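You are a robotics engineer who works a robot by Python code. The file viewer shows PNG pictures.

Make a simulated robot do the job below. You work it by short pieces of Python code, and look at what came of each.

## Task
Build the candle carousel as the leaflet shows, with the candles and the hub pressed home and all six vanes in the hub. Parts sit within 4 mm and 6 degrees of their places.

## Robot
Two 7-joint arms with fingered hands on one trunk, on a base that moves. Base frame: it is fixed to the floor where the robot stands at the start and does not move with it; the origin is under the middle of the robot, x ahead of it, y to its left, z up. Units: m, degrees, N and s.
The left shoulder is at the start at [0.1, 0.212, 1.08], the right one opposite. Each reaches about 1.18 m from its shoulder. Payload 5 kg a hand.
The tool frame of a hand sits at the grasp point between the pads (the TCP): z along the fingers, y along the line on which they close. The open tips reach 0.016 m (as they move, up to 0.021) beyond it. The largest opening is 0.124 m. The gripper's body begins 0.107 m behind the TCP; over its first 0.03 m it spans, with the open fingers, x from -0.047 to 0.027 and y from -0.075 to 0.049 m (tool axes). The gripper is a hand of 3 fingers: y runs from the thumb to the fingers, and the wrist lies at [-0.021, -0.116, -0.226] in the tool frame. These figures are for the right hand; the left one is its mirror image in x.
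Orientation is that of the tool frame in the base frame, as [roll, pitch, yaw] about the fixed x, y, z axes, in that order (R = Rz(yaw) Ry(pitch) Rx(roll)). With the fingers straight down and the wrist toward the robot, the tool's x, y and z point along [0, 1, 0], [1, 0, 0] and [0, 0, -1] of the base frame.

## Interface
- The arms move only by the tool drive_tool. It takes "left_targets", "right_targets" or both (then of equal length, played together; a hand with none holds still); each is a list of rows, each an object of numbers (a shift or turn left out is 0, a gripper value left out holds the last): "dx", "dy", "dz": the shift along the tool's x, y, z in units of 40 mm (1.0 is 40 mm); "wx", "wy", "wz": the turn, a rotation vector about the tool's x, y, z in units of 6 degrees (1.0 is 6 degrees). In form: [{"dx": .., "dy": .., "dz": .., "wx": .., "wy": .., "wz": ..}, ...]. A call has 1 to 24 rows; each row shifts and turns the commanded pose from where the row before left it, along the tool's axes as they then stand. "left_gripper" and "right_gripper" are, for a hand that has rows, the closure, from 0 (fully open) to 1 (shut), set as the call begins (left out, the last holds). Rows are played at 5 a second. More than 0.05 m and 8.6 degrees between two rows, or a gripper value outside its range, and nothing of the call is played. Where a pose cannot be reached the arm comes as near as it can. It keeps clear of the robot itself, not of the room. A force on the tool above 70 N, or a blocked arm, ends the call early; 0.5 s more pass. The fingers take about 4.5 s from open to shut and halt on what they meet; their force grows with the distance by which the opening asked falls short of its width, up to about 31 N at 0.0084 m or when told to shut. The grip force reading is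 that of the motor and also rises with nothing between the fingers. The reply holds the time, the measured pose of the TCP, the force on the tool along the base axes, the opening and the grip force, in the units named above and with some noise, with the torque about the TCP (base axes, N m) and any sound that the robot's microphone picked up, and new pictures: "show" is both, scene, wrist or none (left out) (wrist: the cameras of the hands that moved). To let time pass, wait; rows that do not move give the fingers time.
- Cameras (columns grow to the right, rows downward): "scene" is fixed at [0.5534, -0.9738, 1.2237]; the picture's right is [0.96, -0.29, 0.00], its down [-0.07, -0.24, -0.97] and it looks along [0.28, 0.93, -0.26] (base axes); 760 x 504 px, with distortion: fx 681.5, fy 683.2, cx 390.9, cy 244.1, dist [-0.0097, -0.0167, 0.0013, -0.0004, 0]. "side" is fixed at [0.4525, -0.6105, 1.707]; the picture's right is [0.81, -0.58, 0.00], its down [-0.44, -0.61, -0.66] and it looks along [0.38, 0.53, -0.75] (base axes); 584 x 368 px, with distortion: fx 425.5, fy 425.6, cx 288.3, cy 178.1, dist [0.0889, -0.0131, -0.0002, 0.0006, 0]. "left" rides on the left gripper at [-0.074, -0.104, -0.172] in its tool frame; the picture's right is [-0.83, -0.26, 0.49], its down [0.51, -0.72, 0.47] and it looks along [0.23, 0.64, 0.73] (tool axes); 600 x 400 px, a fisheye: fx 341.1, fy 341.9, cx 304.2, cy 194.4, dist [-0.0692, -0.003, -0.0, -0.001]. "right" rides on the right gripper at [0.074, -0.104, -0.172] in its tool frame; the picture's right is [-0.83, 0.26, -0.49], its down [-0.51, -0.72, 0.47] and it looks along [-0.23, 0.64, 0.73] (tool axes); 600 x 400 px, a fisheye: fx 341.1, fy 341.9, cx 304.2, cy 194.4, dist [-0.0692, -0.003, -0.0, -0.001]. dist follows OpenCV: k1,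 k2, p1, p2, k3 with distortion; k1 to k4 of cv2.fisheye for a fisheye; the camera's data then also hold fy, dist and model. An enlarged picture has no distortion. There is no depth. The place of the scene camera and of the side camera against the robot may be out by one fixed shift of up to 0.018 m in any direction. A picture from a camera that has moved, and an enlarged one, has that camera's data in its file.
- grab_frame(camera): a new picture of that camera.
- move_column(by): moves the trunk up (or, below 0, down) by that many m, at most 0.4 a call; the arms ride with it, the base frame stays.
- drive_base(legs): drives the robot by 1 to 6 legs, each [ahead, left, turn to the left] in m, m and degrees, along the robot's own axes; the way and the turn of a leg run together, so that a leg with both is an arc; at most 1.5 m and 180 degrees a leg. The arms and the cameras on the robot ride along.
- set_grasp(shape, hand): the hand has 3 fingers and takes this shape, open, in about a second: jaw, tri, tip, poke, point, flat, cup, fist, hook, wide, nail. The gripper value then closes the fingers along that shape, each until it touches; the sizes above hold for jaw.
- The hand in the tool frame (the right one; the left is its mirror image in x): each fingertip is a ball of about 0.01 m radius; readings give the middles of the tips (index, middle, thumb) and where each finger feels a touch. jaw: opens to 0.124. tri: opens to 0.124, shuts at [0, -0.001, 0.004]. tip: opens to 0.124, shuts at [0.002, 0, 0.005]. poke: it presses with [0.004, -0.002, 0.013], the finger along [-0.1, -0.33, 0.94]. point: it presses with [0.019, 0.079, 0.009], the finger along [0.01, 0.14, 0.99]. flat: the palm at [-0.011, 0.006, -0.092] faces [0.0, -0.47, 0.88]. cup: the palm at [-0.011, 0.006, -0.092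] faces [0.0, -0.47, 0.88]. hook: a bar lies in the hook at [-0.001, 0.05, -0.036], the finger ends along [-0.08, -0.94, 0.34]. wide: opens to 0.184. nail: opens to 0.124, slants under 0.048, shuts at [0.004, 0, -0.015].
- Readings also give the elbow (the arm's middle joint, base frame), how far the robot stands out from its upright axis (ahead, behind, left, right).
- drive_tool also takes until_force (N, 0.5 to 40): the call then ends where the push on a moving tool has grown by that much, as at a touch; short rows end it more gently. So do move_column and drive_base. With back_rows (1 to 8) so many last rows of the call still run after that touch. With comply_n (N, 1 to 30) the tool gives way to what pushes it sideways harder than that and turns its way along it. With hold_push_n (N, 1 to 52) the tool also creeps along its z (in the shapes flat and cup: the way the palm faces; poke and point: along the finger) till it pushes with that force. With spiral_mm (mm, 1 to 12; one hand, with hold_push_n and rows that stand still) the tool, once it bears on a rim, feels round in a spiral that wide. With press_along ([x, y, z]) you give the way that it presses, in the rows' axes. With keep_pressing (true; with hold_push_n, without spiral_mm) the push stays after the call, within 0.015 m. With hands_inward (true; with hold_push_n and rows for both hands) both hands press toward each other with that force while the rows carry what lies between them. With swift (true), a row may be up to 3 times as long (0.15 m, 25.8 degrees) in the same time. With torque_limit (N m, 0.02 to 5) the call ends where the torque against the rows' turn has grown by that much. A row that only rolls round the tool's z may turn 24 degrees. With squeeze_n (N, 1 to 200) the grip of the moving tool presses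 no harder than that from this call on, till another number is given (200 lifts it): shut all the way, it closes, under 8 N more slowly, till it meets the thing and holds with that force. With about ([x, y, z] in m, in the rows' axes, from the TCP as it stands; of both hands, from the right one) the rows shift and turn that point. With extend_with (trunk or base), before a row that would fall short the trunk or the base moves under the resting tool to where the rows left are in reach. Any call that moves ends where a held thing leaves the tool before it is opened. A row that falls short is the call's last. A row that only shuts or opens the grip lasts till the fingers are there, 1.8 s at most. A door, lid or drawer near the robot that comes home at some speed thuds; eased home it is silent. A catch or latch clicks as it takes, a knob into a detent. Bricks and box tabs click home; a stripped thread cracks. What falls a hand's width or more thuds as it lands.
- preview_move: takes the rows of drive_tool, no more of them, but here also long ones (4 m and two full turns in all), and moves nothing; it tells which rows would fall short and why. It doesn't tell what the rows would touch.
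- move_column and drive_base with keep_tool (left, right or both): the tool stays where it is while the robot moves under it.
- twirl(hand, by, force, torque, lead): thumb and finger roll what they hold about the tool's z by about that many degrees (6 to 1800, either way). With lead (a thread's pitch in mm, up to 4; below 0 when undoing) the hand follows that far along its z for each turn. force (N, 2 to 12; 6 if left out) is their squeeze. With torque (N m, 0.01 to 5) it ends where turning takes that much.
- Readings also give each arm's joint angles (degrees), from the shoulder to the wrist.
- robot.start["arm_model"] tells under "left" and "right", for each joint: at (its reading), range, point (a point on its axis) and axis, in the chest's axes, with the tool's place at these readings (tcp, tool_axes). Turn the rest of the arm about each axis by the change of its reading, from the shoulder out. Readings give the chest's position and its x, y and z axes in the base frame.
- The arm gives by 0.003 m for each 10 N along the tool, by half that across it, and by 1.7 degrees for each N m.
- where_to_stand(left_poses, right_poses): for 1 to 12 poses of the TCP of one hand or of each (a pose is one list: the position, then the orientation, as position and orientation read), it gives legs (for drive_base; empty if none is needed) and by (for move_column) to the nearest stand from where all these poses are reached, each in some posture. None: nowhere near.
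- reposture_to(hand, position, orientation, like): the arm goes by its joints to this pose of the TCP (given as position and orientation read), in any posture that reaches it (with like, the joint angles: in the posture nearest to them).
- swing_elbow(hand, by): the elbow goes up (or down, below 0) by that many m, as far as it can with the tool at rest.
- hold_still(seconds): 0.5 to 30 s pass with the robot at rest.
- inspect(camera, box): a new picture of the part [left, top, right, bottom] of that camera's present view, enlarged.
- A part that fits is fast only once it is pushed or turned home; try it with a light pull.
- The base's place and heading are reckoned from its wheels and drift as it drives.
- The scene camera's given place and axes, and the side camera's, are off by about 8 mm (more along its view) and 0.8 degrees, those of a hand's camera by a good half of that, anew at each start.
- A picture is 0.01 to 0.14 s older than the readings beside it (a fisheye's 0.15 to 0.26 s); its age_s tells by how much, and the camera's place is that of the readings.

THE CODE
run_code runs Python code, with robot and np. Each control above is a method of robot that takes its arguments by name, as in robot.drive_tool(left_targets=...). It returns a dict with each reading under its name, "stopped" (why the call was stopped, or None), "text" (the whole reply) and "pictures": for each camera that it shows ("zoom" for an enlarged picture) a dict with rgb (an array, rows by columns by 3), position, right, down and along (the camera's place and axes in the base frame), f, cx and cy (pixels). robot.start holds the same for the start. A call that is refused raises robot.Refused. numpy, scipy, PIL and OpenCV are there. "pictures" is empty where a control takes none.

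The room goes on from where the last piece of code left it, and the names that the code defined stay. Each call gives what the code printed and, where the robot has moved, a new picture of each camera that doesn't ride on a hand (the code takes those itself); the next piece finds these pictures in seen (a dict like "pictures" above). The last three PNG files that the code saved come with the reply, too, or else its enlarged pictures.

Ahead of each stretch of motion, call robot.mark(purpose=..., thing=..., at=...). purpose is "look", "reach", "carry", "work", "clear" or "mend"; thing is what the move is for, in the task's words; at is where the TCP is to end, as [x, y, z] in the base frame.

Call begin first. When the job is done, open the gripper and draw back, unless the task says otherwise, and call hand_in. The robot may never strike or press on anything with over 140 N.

Request:
begin()

```text
The code runs in /workdir/runs/start0.
time: 0.0
left_position: [0.6947, 0.1415, 1.143]
left_orientation: [180.0, 0.0, 90.0]
left_force: [0.0, 0.4, 0.9]
left_moment: [0.01, 0.02, -0.01]
left_finger_gap: 0.1235
left_grip_force: 0.0
left_shape: jaw
left_fingertips: [[-0.0086, 0.0715, 0.0044], [0.0161, 0.0726, 0.0047], [0.0, -0.0726, 0.002]]
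left_joint angles: [123.2, 38.6, -46.0, 114.1, 66.3, -115.2, 58.1]
left_elbow: [0.4922, 0.4867, 1.0856]
right_position: [0.5348, -0.4211, 1.1667]
right_orientation: [179.9, 0.1, 90.0]
right_force: [-0.2, -0.7, -1.0]
right_moment: [-0.02, 0.0, 0.01]
right_finger_gap: 0.1238
right_grip_force: 0.1
right_shape: jaw
right_fingertips: [[0.0088, 0.0707, 0.0038], [-0.0162, 0.0726, 0.0049], [-0.0003, -0.0725, 0.0025]]
right_joint angles: [56.8, 103.4, 16.9, 123.3, -79.3, 82.8, -143.5]
right_elbow: [0.0906, -0.6745, 1.21]
trunk travel left (down, up): [-0.268, 0.295]
robot x, y, heading: [0.0018, 0.0008, -0.1]
stands out: [0.791, 0.298, 0.583, 0.765]
chest position: [0.0846, -0.0001, 1.0906]
chest axes: [[0.804, 0.0, -0.5946], [0.0, 1.0, 0.0], [0.5946, 0.0, 0.804]]
at 0 s; pictures: scene, side
```

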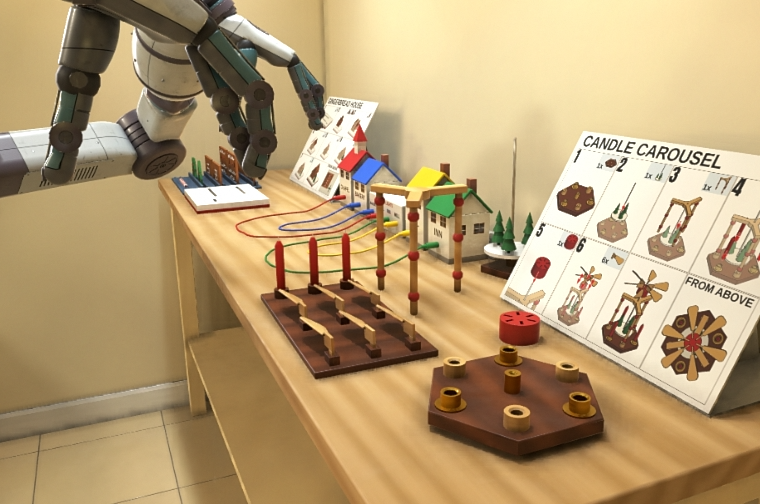

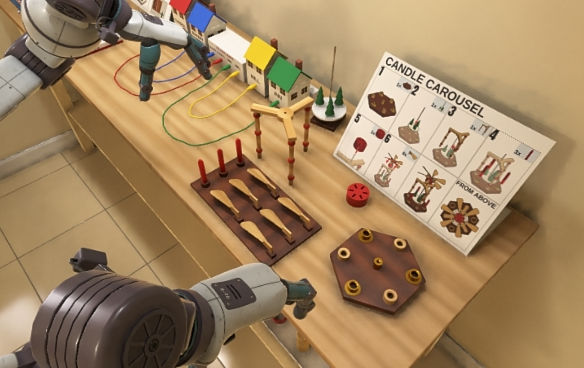

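```python
from PIL import Image
import cv2, json
print(robot.start.keys())
print({k:(v if k not in('pictures',) else None) for k,v in robot.start.items() if k not in ('text',)})
def save(p,name,scale=1):
    im=Image.fromarray(p['rgb'] if isinstance(p,dict) else p)
    if scale!=1: im=im.resize((int(im.width*scale),int(im.height*scale)),Image.LANCZOS)
    im.save(name)
r=robot.inspect(camera='scene',box=[495,120,760,420]); z1=r['pictures']['zoom']; save(z1,'a.png')
print({k:v for k,v in z1.items() if k!='rgb'}, z1['rgb'].shape)
r=robot.inspect(camera='side',box=[330,45,560,260]); z2=r['pictures']['zoom']; save(z2,'b.png')
```

```text
dict_keys(['stopped', 'text', 'time', 'left_position', 'left_orientation', 'left_force', 'left_moment', 'left_finger_gap', 'left_grip_force', 'left_shape', 'left_fingertips', 'left_joint angles', 'left_elbow', 'right_position', 'right_orientation', 'right_force', 'right_moment', 'right_finger_gap', 'right_grip_force', 'right_shape', 'right_fingertips', 'right_joint angles', 'right_elbow', 'trunk travel left (down, up)', 'robot x, y, heading', 'stands out', 'chest position', 'chest axes', 'pictures', 'arm_model'])
{'stopped': None, 'time': 0.0, 'left_position': [0.6947, 0.1415, 1.143], 'left_orientation': [180.0, 0.0, 90.0], 'left_force': [0.0, 0.4, 0.9], 'left_moment': [0.01, 0.02, -0.01], 'left_finger_gap': 0.1235, 'left_grip_force': 0.0, 'left_shape': 'jaw', 'left_fingertips': [[-0.0086, 0.0715, 0.0044], [0.0161, 0.0726, 0.0047], [0.0, -0.0726, 0.002]], 'left_joint angles': [123.2, 38.6, -46.0, 114.1, 66.3, -115.2, 58.1], 'left_elbow': [0.4922, 0.4867, 1.0856], 'right_position': [0.5348, -0.4211, 1.1667], 'right_orientation': [179.9, 0.1, 90.0], 'right_force': [-0.2, -0.7, -1.0], 'right_moment': [-0.02, 0.0, 0.01], 'right_finger_gap': 0.1238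, 'right_grip_force': 0.1, 'right_shape': 'jaw', 'right_fingertips': [[0.0088, 0.0707, 0.0038], [-0.0162, 0.0726, 0.0049], [-0.0003, -0.0725, 0.0025]], 'right_joint angles': [56.8, 103.4, 16.9, 123.3, -79.3, 82.8, -143.5], 'right_elbow': [0.0906, -0.6745, 1.21], 'trunk travel left (down, up)': [-0.268, 0.295], 'robot x, y, heading': [0.0018, 0.0008, -0.1], 'stands out': [0.791, 0.298, 0.583, 0.765], 'chest position': [0.0846, -0.0001, 1.0906], 'chest axes': [[0.804, 0.0, -0.5946], [0.0, 1.0, 0.0], [0.5946, 0.0, 0.804]], 'pictures': None, 'arm_model': {'left': {'at': [123.2, 38.58, -46.0, 114.1, 66.34, -115.17, 58.07], 'range': [[-66.0, 170.0], [-23.0, 147.0], [-147.0, 147.0], [2.0, 144.0], [-164.0, 164.0], [-115.0, 115.0], [-172.0, 172.0]], 'point': [[0.02, 0.1279, 0.0], [0.02, 0.2117, 0.0], [0.1139, 0.3012, 0.0614], [0.3327, 0.4899, 0.2345], [0.3157, 0.3935, 0.3426], [0.2341, 0.1629, 0.5168], [0.2868, 0.1629, 0.5012]], 'axis': [[0.0, -1.0, 0.0], [-0.5476, 0.0, 0.8367], [-0.6541, -0.6236, -0.4281], [0.7564, -0.5431, -0.3646], [0.2717, 0.7679, -0.58], [-0.2414, -0.529, -0.8135], [-0.9587, 0.0002, 0.2843]], 'slides': [False, False, False, False, False, False, False], 'tcp': [0.4613, 0.1415, 0.4043], 'tool_axes': [[0.0002, 1.0, -0.0003], [0.8041, 0.0, 0.5945], [0.5945, -0.0003, -0.8041]]}, 'right': {'at': [56.81, 103.39, 16.91, 123.28, -79.33, 82.85, -143.5], 'range': [[-66.0, 170.0], [-23.0, 147.0], [-147.0, 147.0], [2.0, 144.0], [-164.0, 164.0], [-115.0, 115.0], [-172.0, 172.0]], 'point': [[0.02, -0.128, 0.0], [0.02, -0.2117, 0.0], [-0.0078, -0.3514, 0.0182], [-0.0624, -0.6747, 0.095], [-0.0137, -0.6192, 0.2207], [0.0903, -0.442, 0.4397], [0.143, -0.442, 0.424]], 'axis': [[0.0, -1.0, 0.0], [-0.5473, 0.0, -0.8369], [-0.1938, -0.9728, 0.1268], [-0.9382, 0.2216, 0.266], [0.3461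, 0.5901, 0.7294], [-0.1691, 0.8039, -0.5702], [0.9587, 0.0, -0.2843]], 'slides': [False, False, False, False, False, False, False], 'tcp': [0.3174, -0.4206, 0.3272], 'tool_axes': [[0.0, 1.0, 0.0], [0.804, 0.0, 0.5946], [0.5946, 0.0, -0.804]]}}}
{'position': array([ 0.5534, -0.9738,  1.2237]), 'right': array([ 0.9571, -0.2896,  0.    ]), 'down': array([-0.0739, -0.2443, -0.9669]), 'along': array([ 0.28  ,  0.9254, -0.2553]), 'f': 1142.5, 'cx': 95.9, 'cy': 209.1, 'age_s': 0.03} (505, 760, 3)
at 0 s; pictures: a.png, b.png
```

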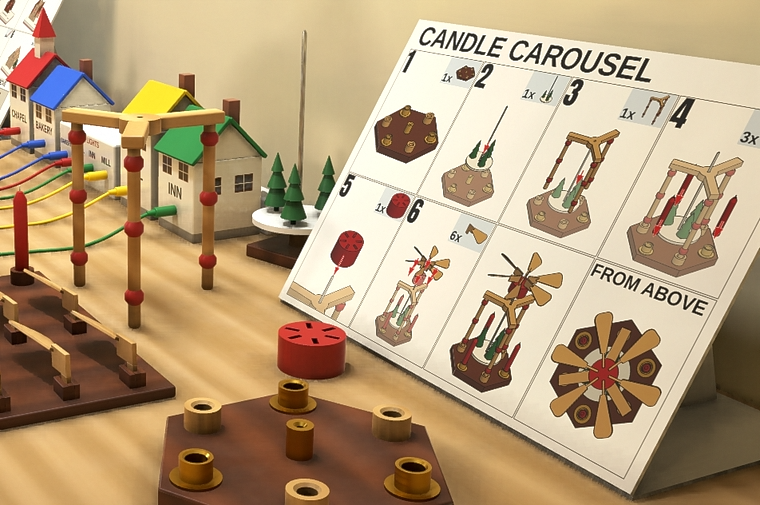

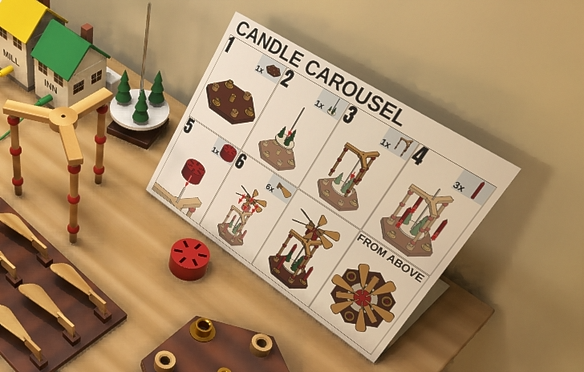

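```python
def zoom(cam,box,name=None,scale=1):
    p=robot.inspect(camera=cam,box=[int(b) for b in box])['pictures']['zoom']
    if name: save(p,name,scale)
    return p
zoom('scene',[550,140,680,250],'a.png',1.4)
zoom('scene',[640,160,760,290],'b.png',1.4)
zoom('scene',[495,220,640,330],'c.png',1.4)
```

```text
at 0 s; pictures: a.png, b.png, c.png
```

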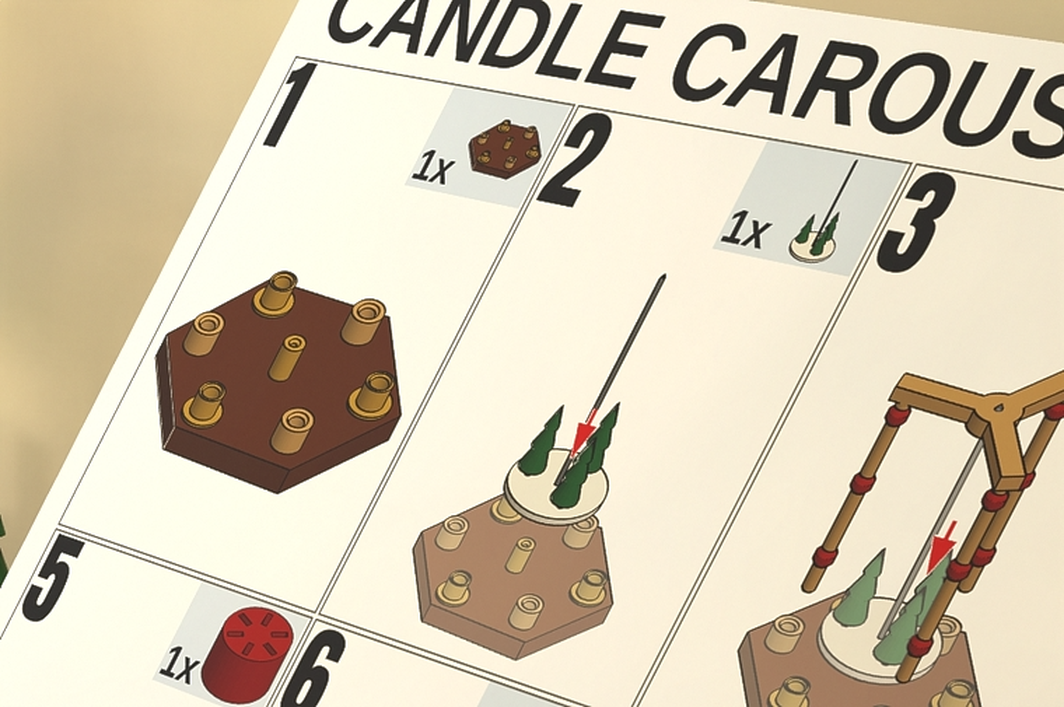

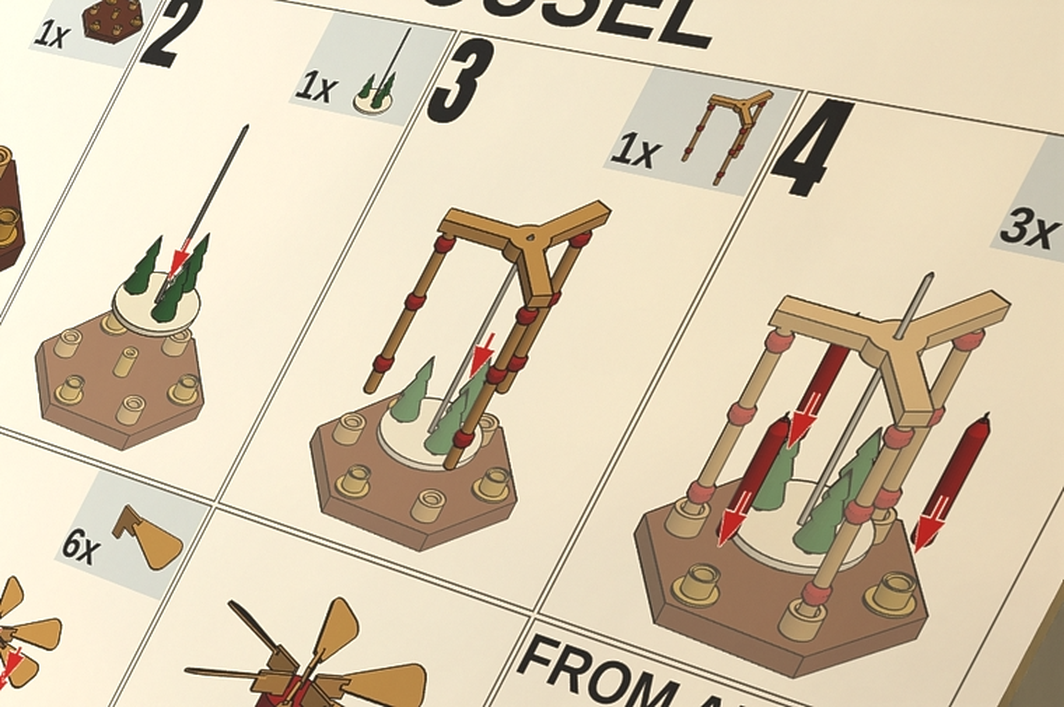

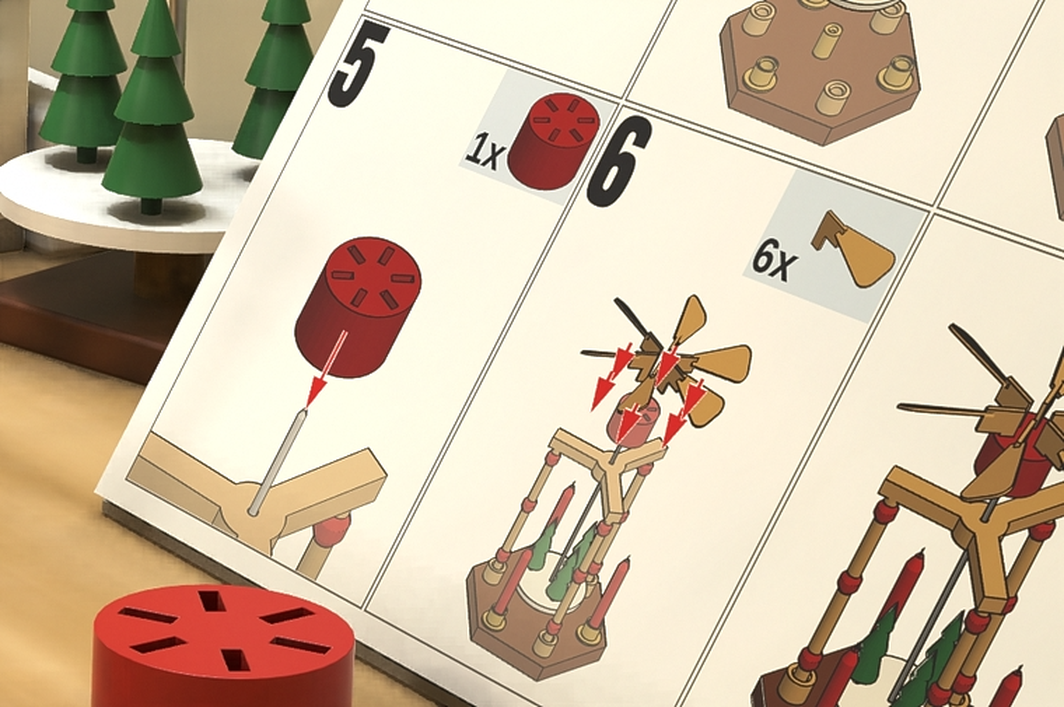

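```python
zoom('scene',[590,255,690,365],'a.png',1.4)
zoom('scene',[640,290,750,395],'b.png',1.4)
zoom('scene',[255,225,445,385],'c.png',1.4)
```

```text
at 0 s; pictures: a.png, b.png, c.png
```

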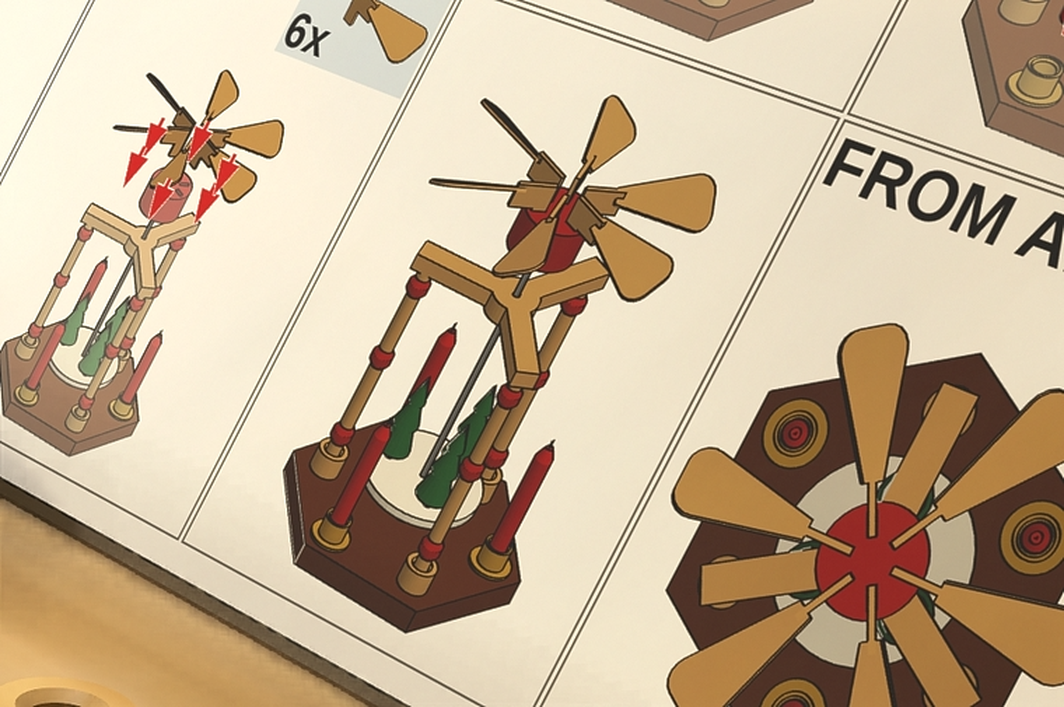

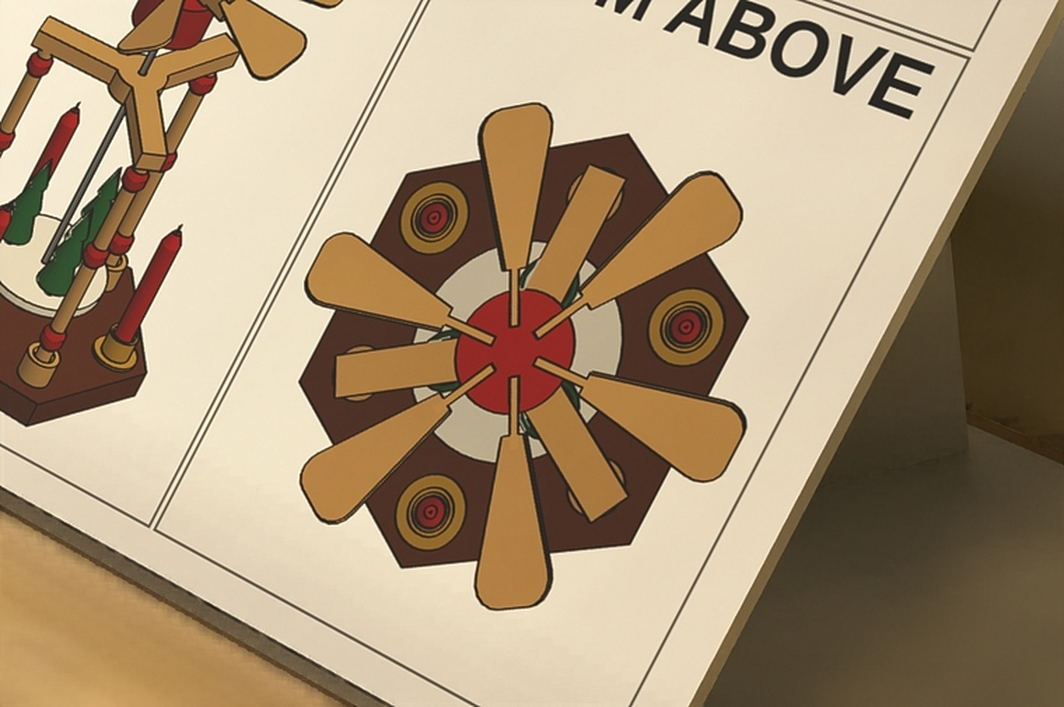

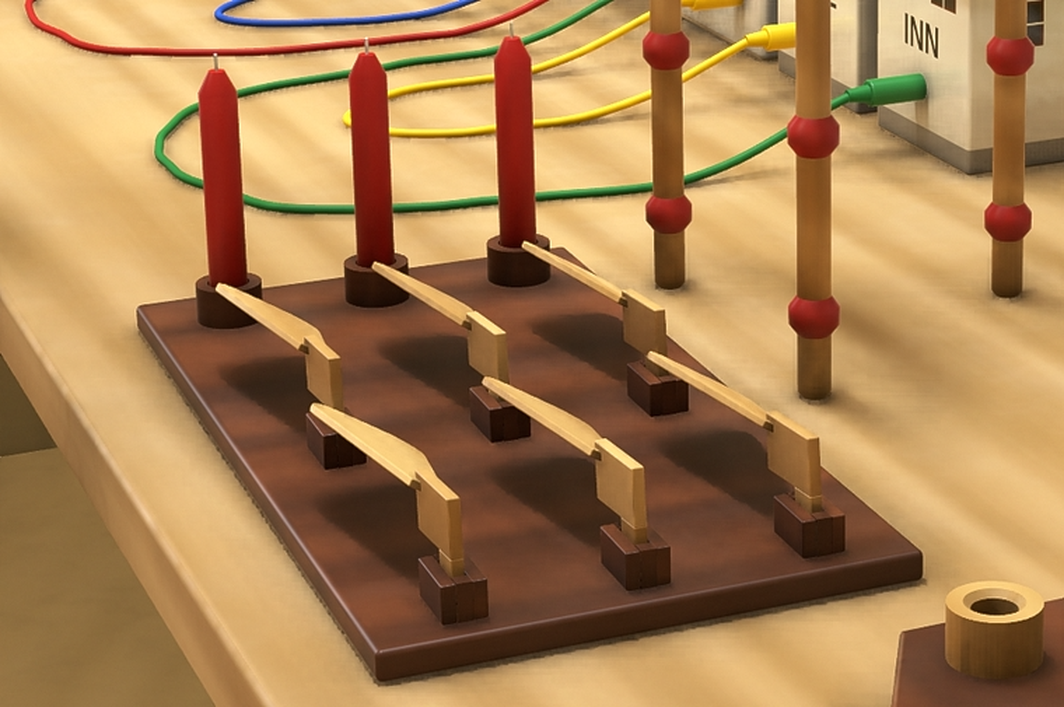

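```python
zoom('side',[180,130,330,275],'a.png',1.8)
R0=robot.grab_frame(camera='right')['pictures']['right']; save(R0,'b.png',1.8)
L0=robot.grab_frame(camera='left')['pictures']['left']; save(L0,'c.png',1.8)
print({k:v for k,v in R0.items() if k!='rgb'})
print({k:v for k,v in L0.items() if k!='rgb'})
for c in robot.start['pictures']: print({k:v for k,v in robot.start['pictures'][c].items() if k!='rgb'})
```

```text
{'position': array([ 0.4284, -0.3472,  1.3385]), 'right': array([ 0.2621, -0.8296,  0.493 ]), 'down': array([-0.7208, -0.508 , -0.4717]), 'along': array([ 0.6418, -0.2317, -0.731 ]), 'f': 341.1, 'cx': 304.2, 'cy': 194.4, 'fy': 341.9, 'dist': array([-0.0692, -0.003 , -0.    , -0.001 ]), 'model': 'fisheye', 'age_s': 0.192}
{'position': array([0.591 , 0.0679, 1.3143]), 'right': array([-0.262 , -0.8295, -0.4933]), 'down': array([-0.7215,  0.5078, -0.4707]), 'along': array([ 0.641 ,  0.2325, -0.7314]), 'f': 341.1, 'cx': 304.2, 'cy': 194.4, 'fy': 341.9, 'dist': array([-0.0692, -0.003 , -0.    , -0.001 ]), 'model': 'fisheye', 'age_s': 0.173}
{'position': array([ 0.5534, -0.9738,  1.2237]), 'right': array([ 0.9571, -0.2896,  0.    ]), 'down': array([-0.0739, -0.2443, -0.9669]), 'along': array([ 0.28  ,  0.9254, -0.2553]), 'f': 681.5, 'cx': 390.9, 'cy': 244.1, 'fy': 683.2, 'dist': array([-0.0097, -0.0167,  0.0013, -0.0004,  0.    ]), 'model': 'radial', 'age_s': 0.03}
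{'position': array([ 0.4284, -0.3472,  1.3385]), 'right': array([ 0.2621, -0.8296,  0.493 ]), 'down': array([-0.7208, -0.508 , -0.4717]), 'along': array([ 0.6418, -0.2317, -0.731 ]), 'f': 341.1, 'cx': 304.2, 'cy': 194.4, 'fy': 341.9, 'dist': array([-0.0692, -0.003 , -0.    , -0.001 ]), 'model': 'fisheye', 'age_s': 0.192}
{'position': array([0.591 , 0.0679, 1.3143]), 'right': array([-0.262 , -0.8295, -0.4933]), 'down': array([-0.7215,  0.5078, -0.4707]), 'along': array([ 0.641 ,  0.2325, -0.7314]), 'f': 341.1, 'cx': 304.2, 'cy': 194.4, 'fy': 341.9, 'dist': array([-0.0692, -0.003 , -0.    , -0.001 ]), 'model': 'fisheye', 'age_s': 0.173}
{'position': array([ 0.4525, -0.6105,  1.707 ]), 'right': array([ 0.8143, -0.5804,  0.    ]), 'down': array([-0.438 , -0.6145, -0.6561]), 'along': array([ 0.3808,  0.5343, -0.7547]), 'f': 425.5, 'cx': 288.3, 'cy': 178.1, 'fy': 425.6, 'dist': array([ 0.0889, -0.0131, -0.0002,  0.0006,  0.    ]), 'model': 'radial', 'age_s': 0.049}
at 0 s; pictures: a.png, b.png, c.png
```

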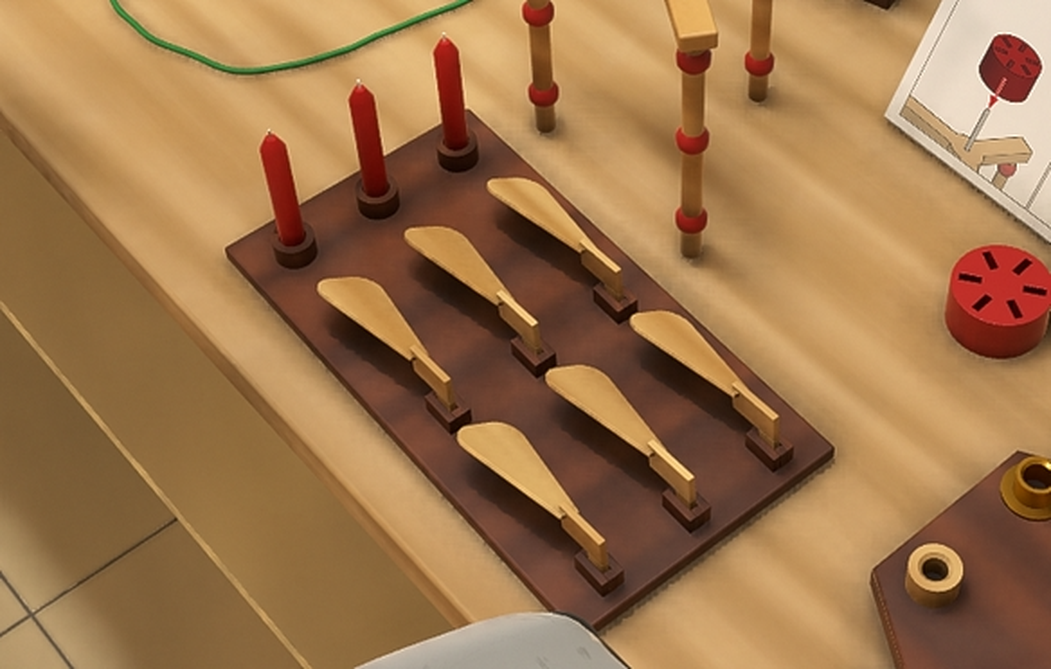

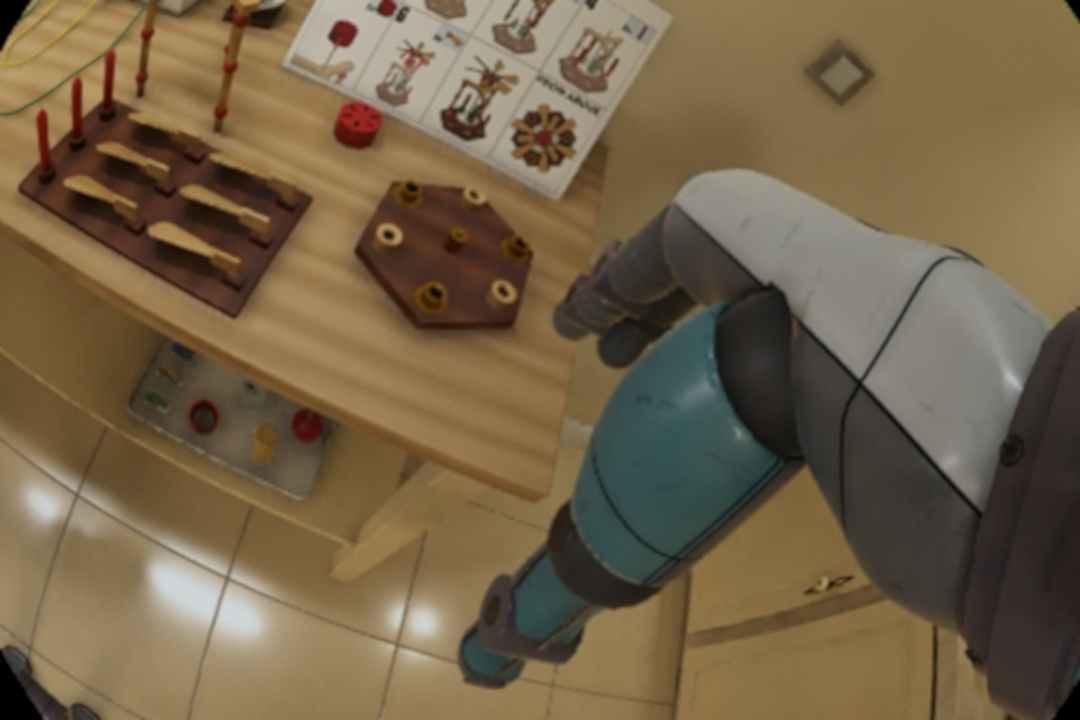

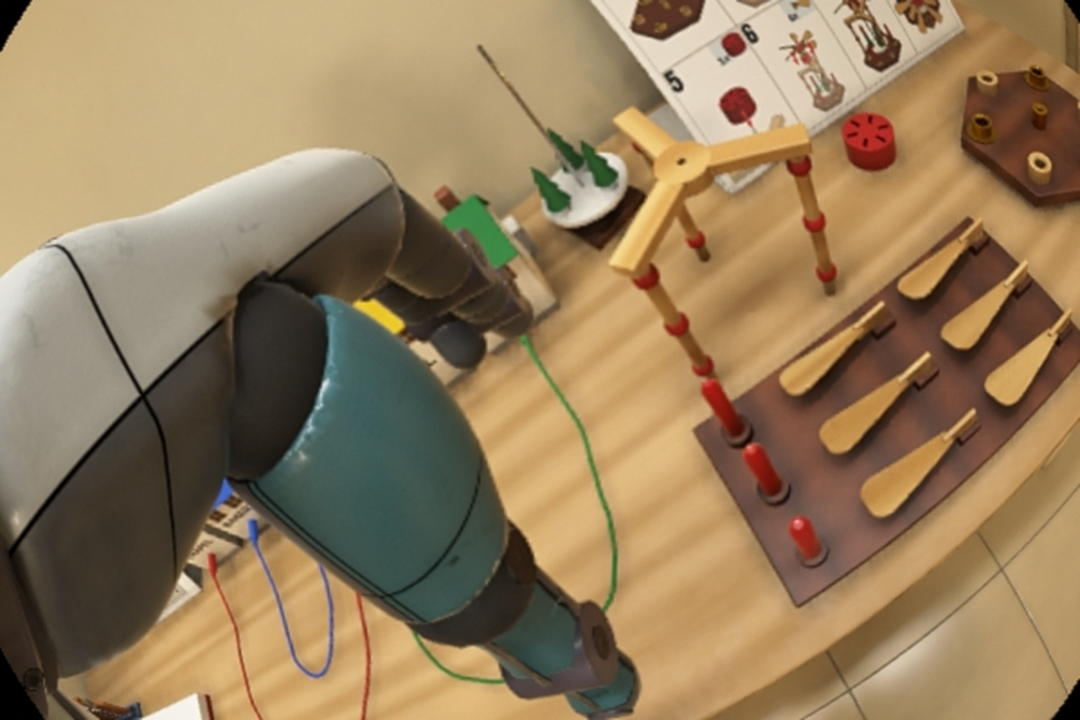

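```python
Z={}
Z['sc_base']=zoom('scene',[420,335,612,462],'a.png',1.5)
Z['si_base']=zoom('side',[322,222,437,318],'b.png',2)
Z['r_base']=zoom('right',[190,90,305,190],'c.png',2)
for k,p in Z.items(): print(k,{a:v for a,v in p.items() if a!='rgb'},p['rgb'].shape)
```

```text
sc_base {'position': array([ 0.5534, -0.9738,  1.2237]), 'right': array([ 0.9571, -0.2896,  0.    ]), 'down': array([-0.0739, -0.2443, -0.9669]), 'along': array([ 0.28  ,  0.9254, -0.2553]), 'f': 2690.1, 'cx': -115.1, 'cy': -356.2, 'age_s': 0.03} (505, 760, 3)
si_base {'position': array([ 0.4525, -0.6105,  1.707 ]), 'right': array([ 0.8143, -0.5804,  0.    ]), 'down': array([-0.438 , -0.6145, -0.6561]), 'along': array([ 0.3808,  0.5343, -0.7547]), 'f': 1665.4, 'cx': -60.9, 'cy': -170.0, 'age_s': 0.049} (372, 584, 3)
r_base {'position': array([ 0.4284, -0.3472,  1.3385]), 'right': array([ 0.2621, -0.8296,  0.493 ]), 'down': array([-0.7208, -0.508 , -0.4717]), 'along': array([ 0.6418, -0.2317, -0.731 ]), 'f': 1629.8, 'cx': 596.2, 'cy': 582.3, 'age_s': 0.192} (600, 600, 3)
at 0 s; pictures: a.png, b.png, c.png
```

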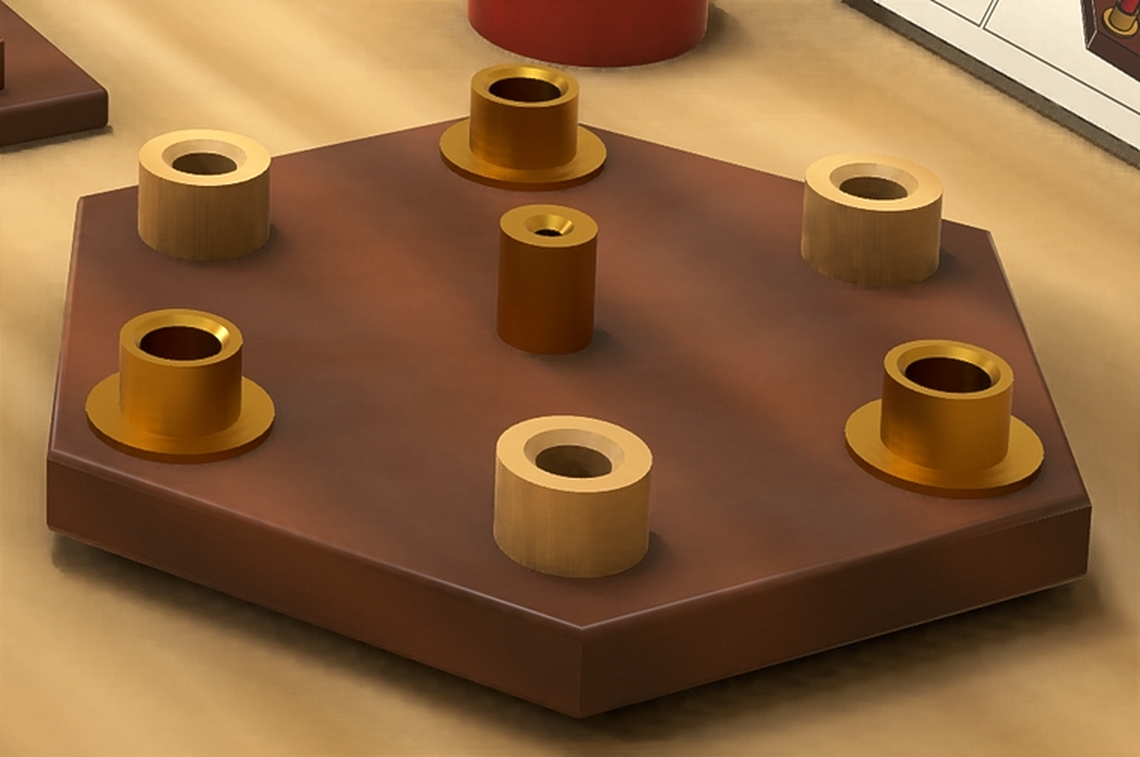

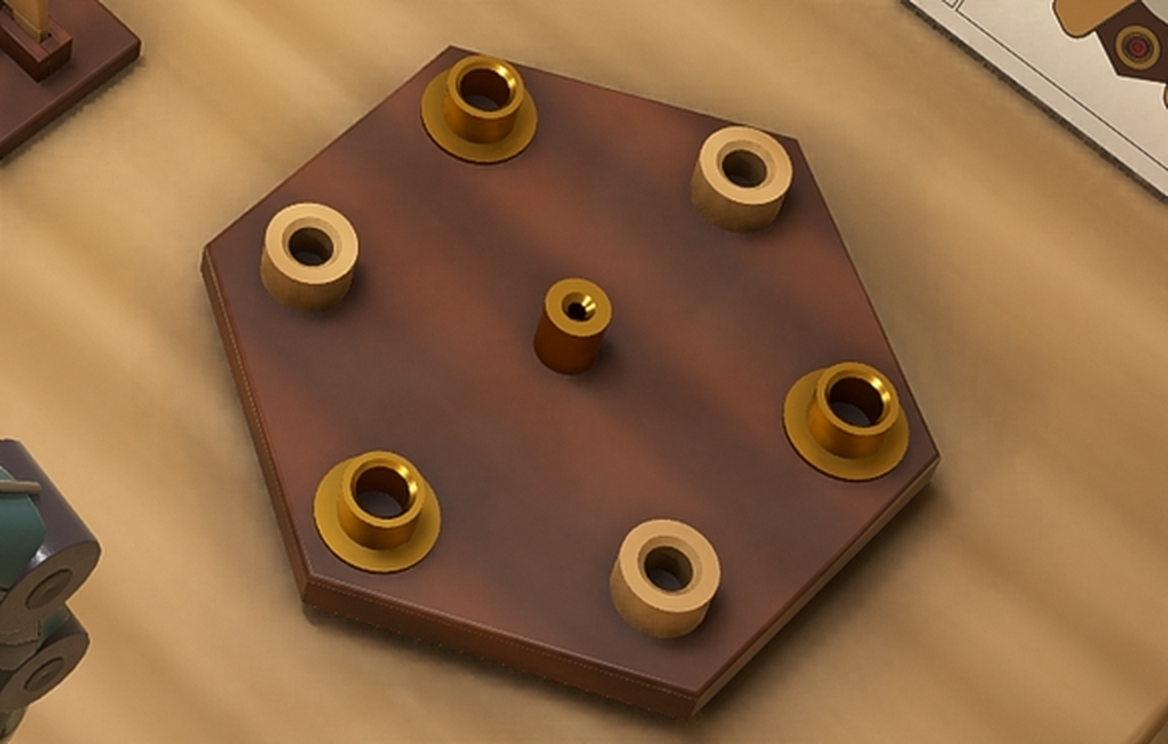

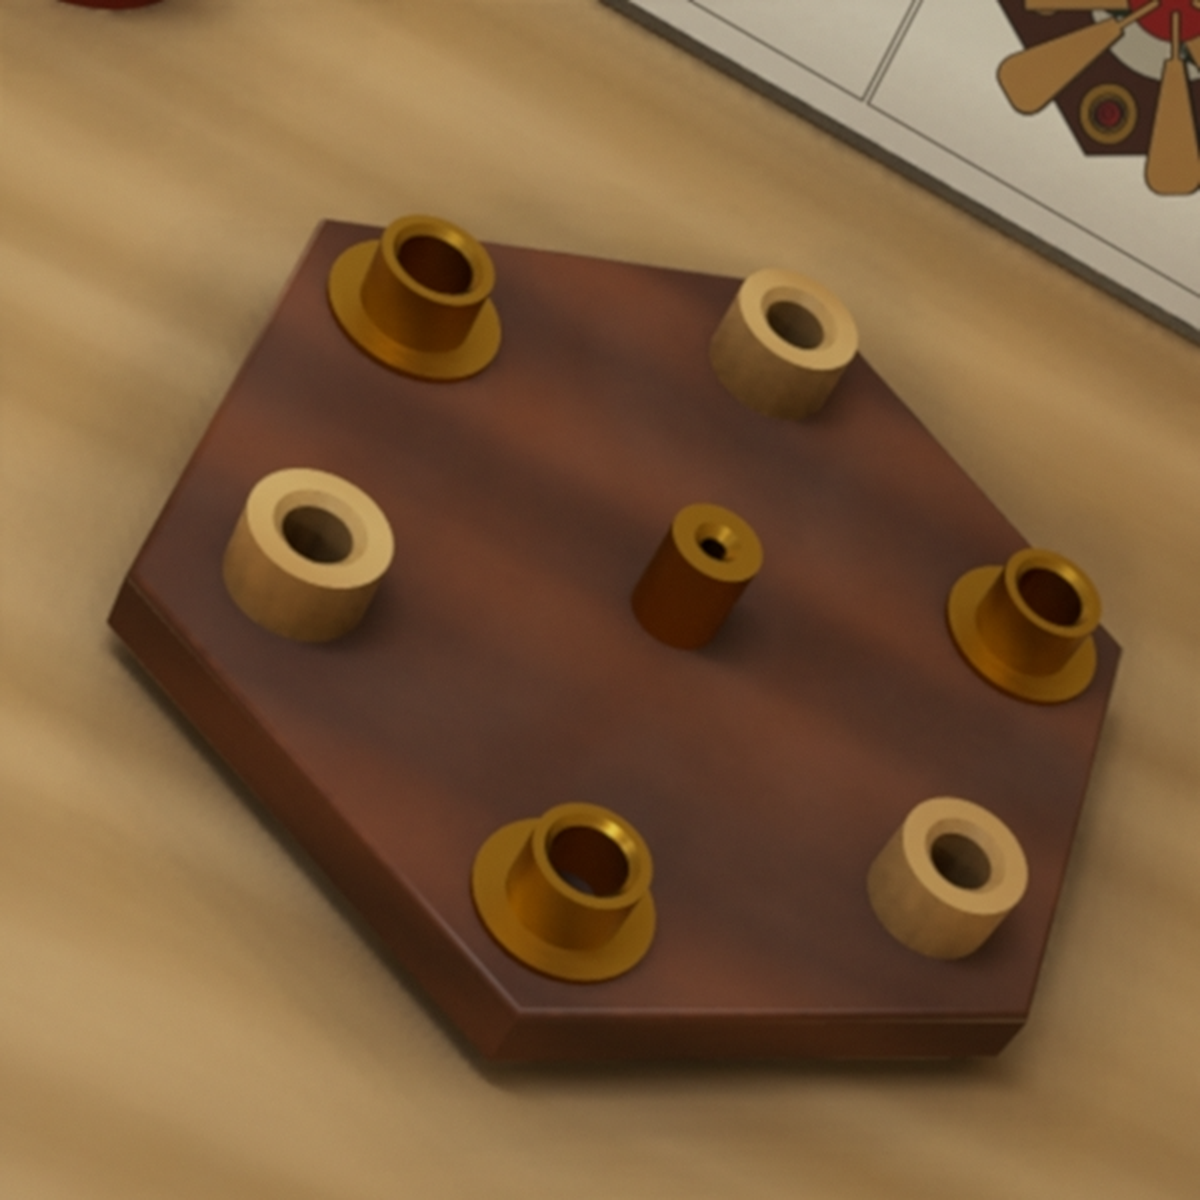

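```python
Z['sc_fr']=zoom('scene',[350,130,560,325],'a.png',1.5)
Z['si_fr']=zoom('side',[240,40,375,190],'b.png',2)
Z['l_fr']=zoom('left',[255,15,475,215],'c.png',2)
for k,p in Z.items(): print(k,{a:v for a,v in p.items() if a in('f','cx','cy')},p['rgb'].shape)
```

```text
sc_base {'f': 2690.1, 'cx': -115.1, 'cy': -356.2} (505, 760, 3)
si_base {'f': 1665.4, 'cx': -60.9, 'cy': -170.0} (372, 584, 3)
r_base {'f': 1629.8, 'cx': 596.2, 'cy': 582.3} (600, 600, 3)
sc_fr {'f': 1765.2, 'cx': 213.5, 'cy': 295.4} (505, 760, 3)
si_fr {'f': 1064.9, 'cx': 244.3, 'cy': 342.3} (372, 584, 3)
l_fr {'f': 735.5, 'cx': 121.1, 'cy': 525.9} (600, 600, 3)
at 0 s; pictures: a.png, b.png, c.png
```

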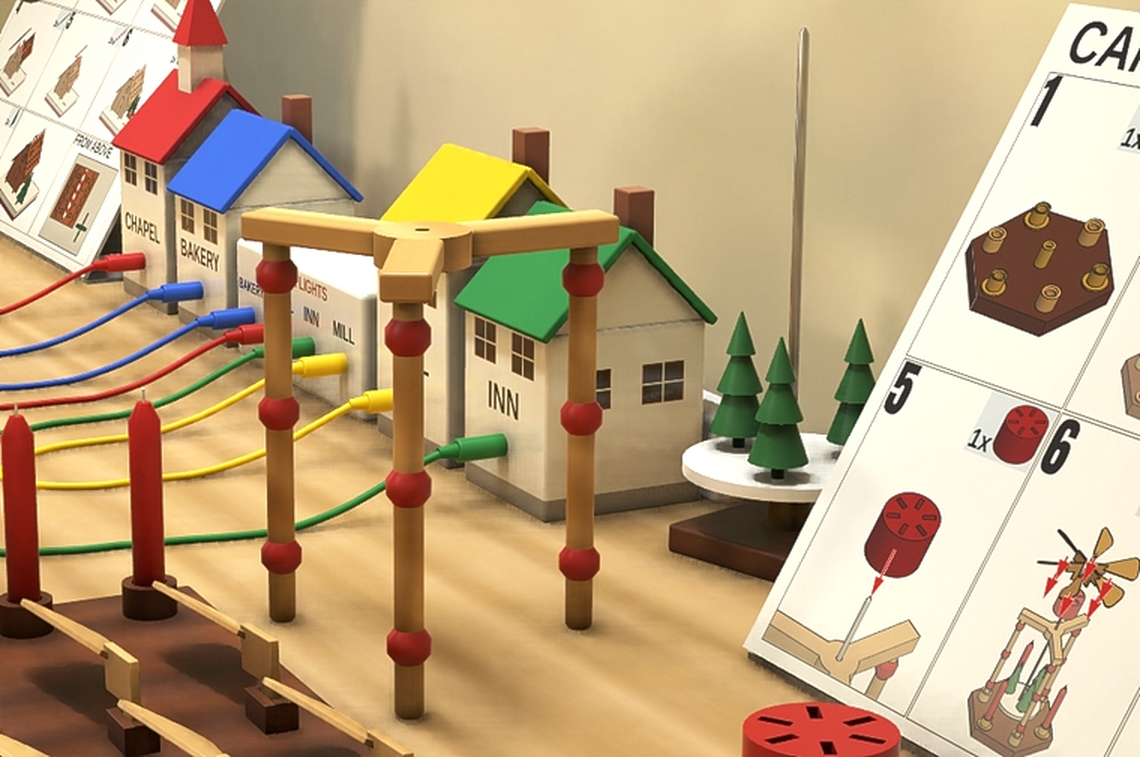

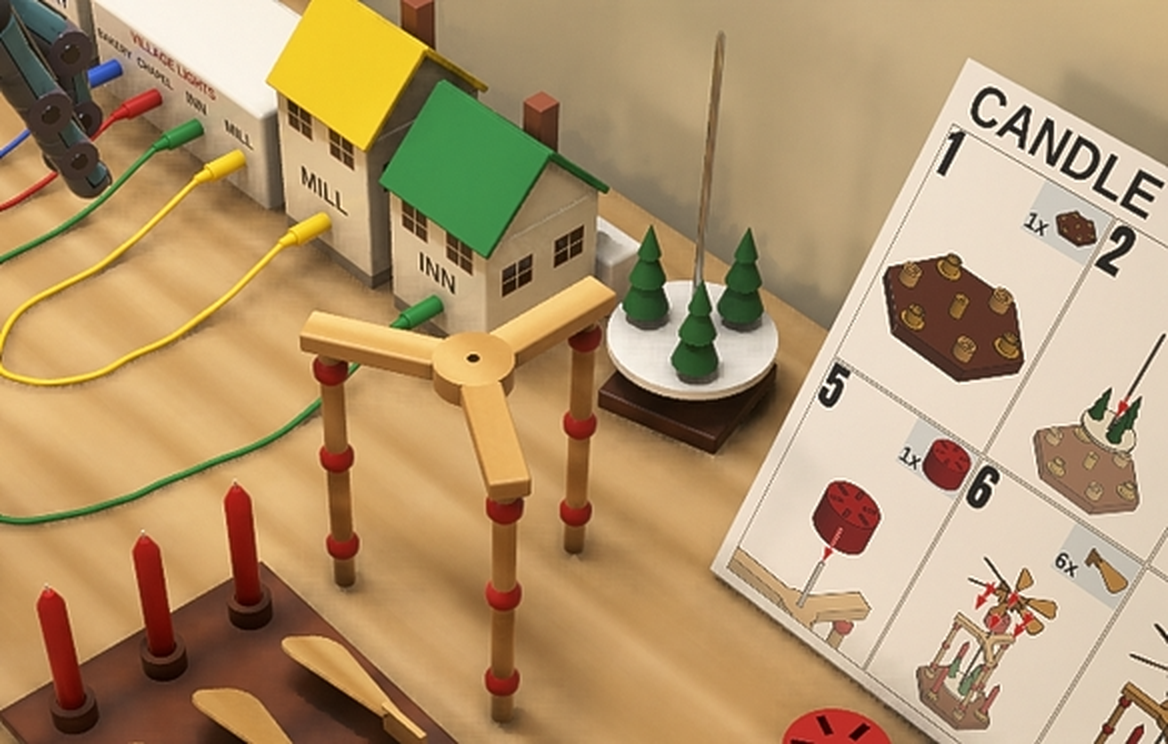

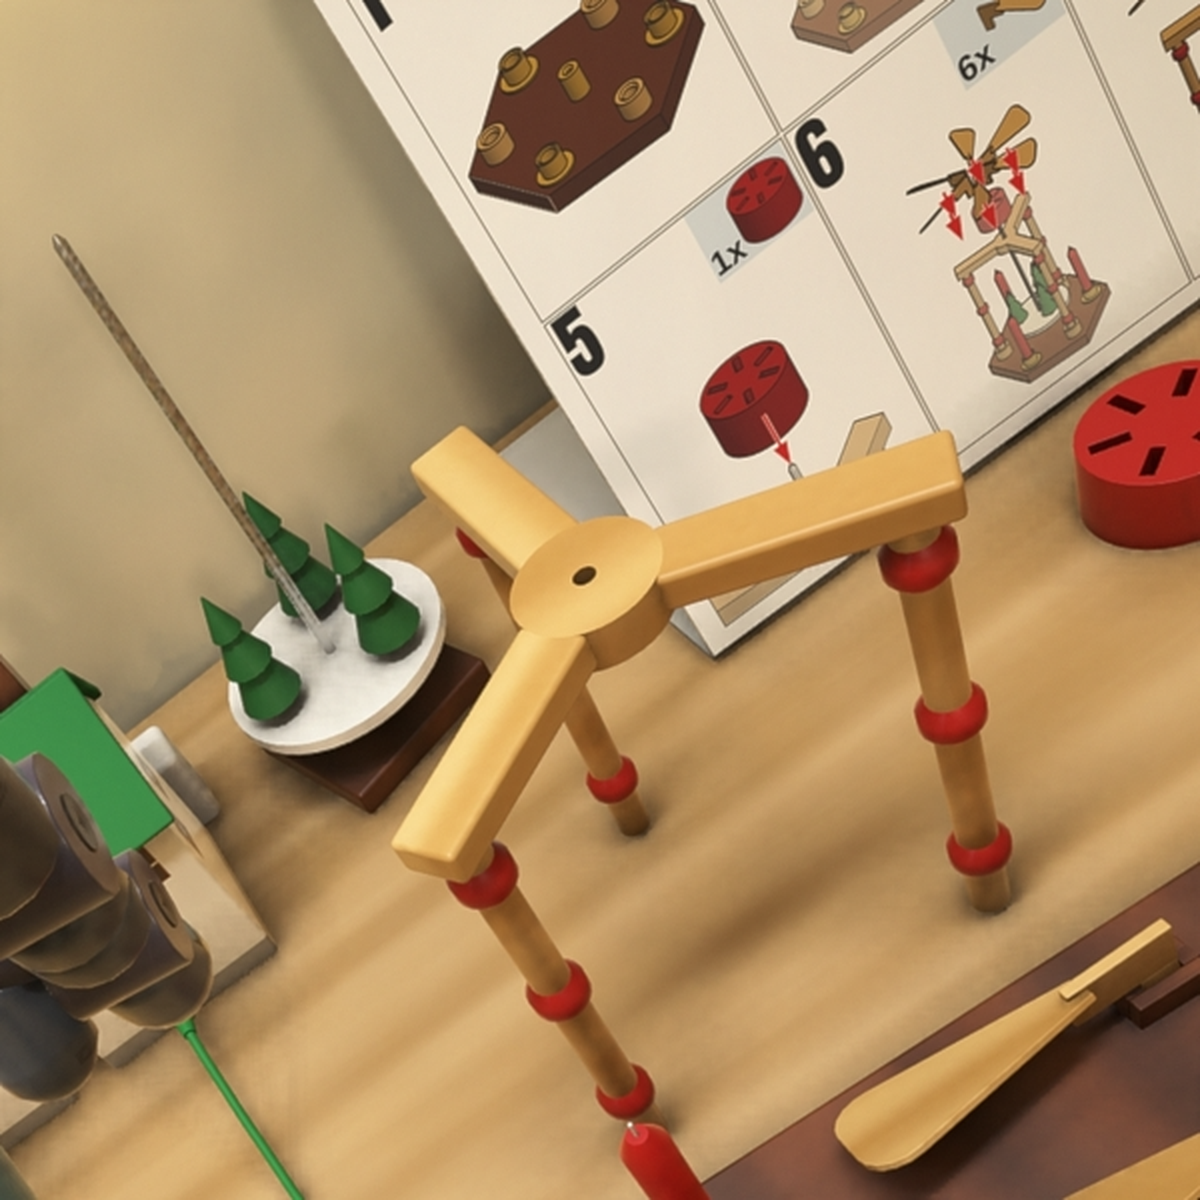

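```python
Z['l_base']=zoom('left',[460,20,600,125],'a.png',2)
Z['l_tray']=zoom('left',[380,115,600,340],'b.png',2)
Z['r_tray']=zoom('right',[5,15,180,180],'c.png',2)
for k,p in Z.items(): print(k,{a:v for a,v in p.items() if a in('f','cx','cy')},p['rgb'].shape)
```

```text
sc_base {'f': 2690.1, 'cx': -115.1, 'cy': -356.2} (505, 760, 3)
si_base {'f': 1665.4, 'cx': -60.9, 'cy': -170.0} (372, 584, 3)
r_base {'f': 1629.8, 'cx': 596.2, 'cy': 582.3} (600, 600, 3)
sc_fr {'f': 1765.2, 'cx': 213.5, 'cy': 295.4} (505, 760, 3)
si_fr {'f': 1064.9, 'cx': 244.3, 'cy': 342.3} (372, 584, 3)
l_fr {'f': 735.5, 'cx': 121.1, 'cy': 525.9} (600, 600, 3)
l_base {'f': 493.4, 'cx': -251.7, 'cy': 606.1} (600, 600, 3)
l_tray {'f': 446.0, 'cx': -101.6, 'cy': 210.6} (600, 600, 3)
r_tray {'f': 285.8, 'cx': 612.6, 'cy': 612.6} (600, 600, 3)
at 0 s; pictures: a.png, b.png, c.png
```

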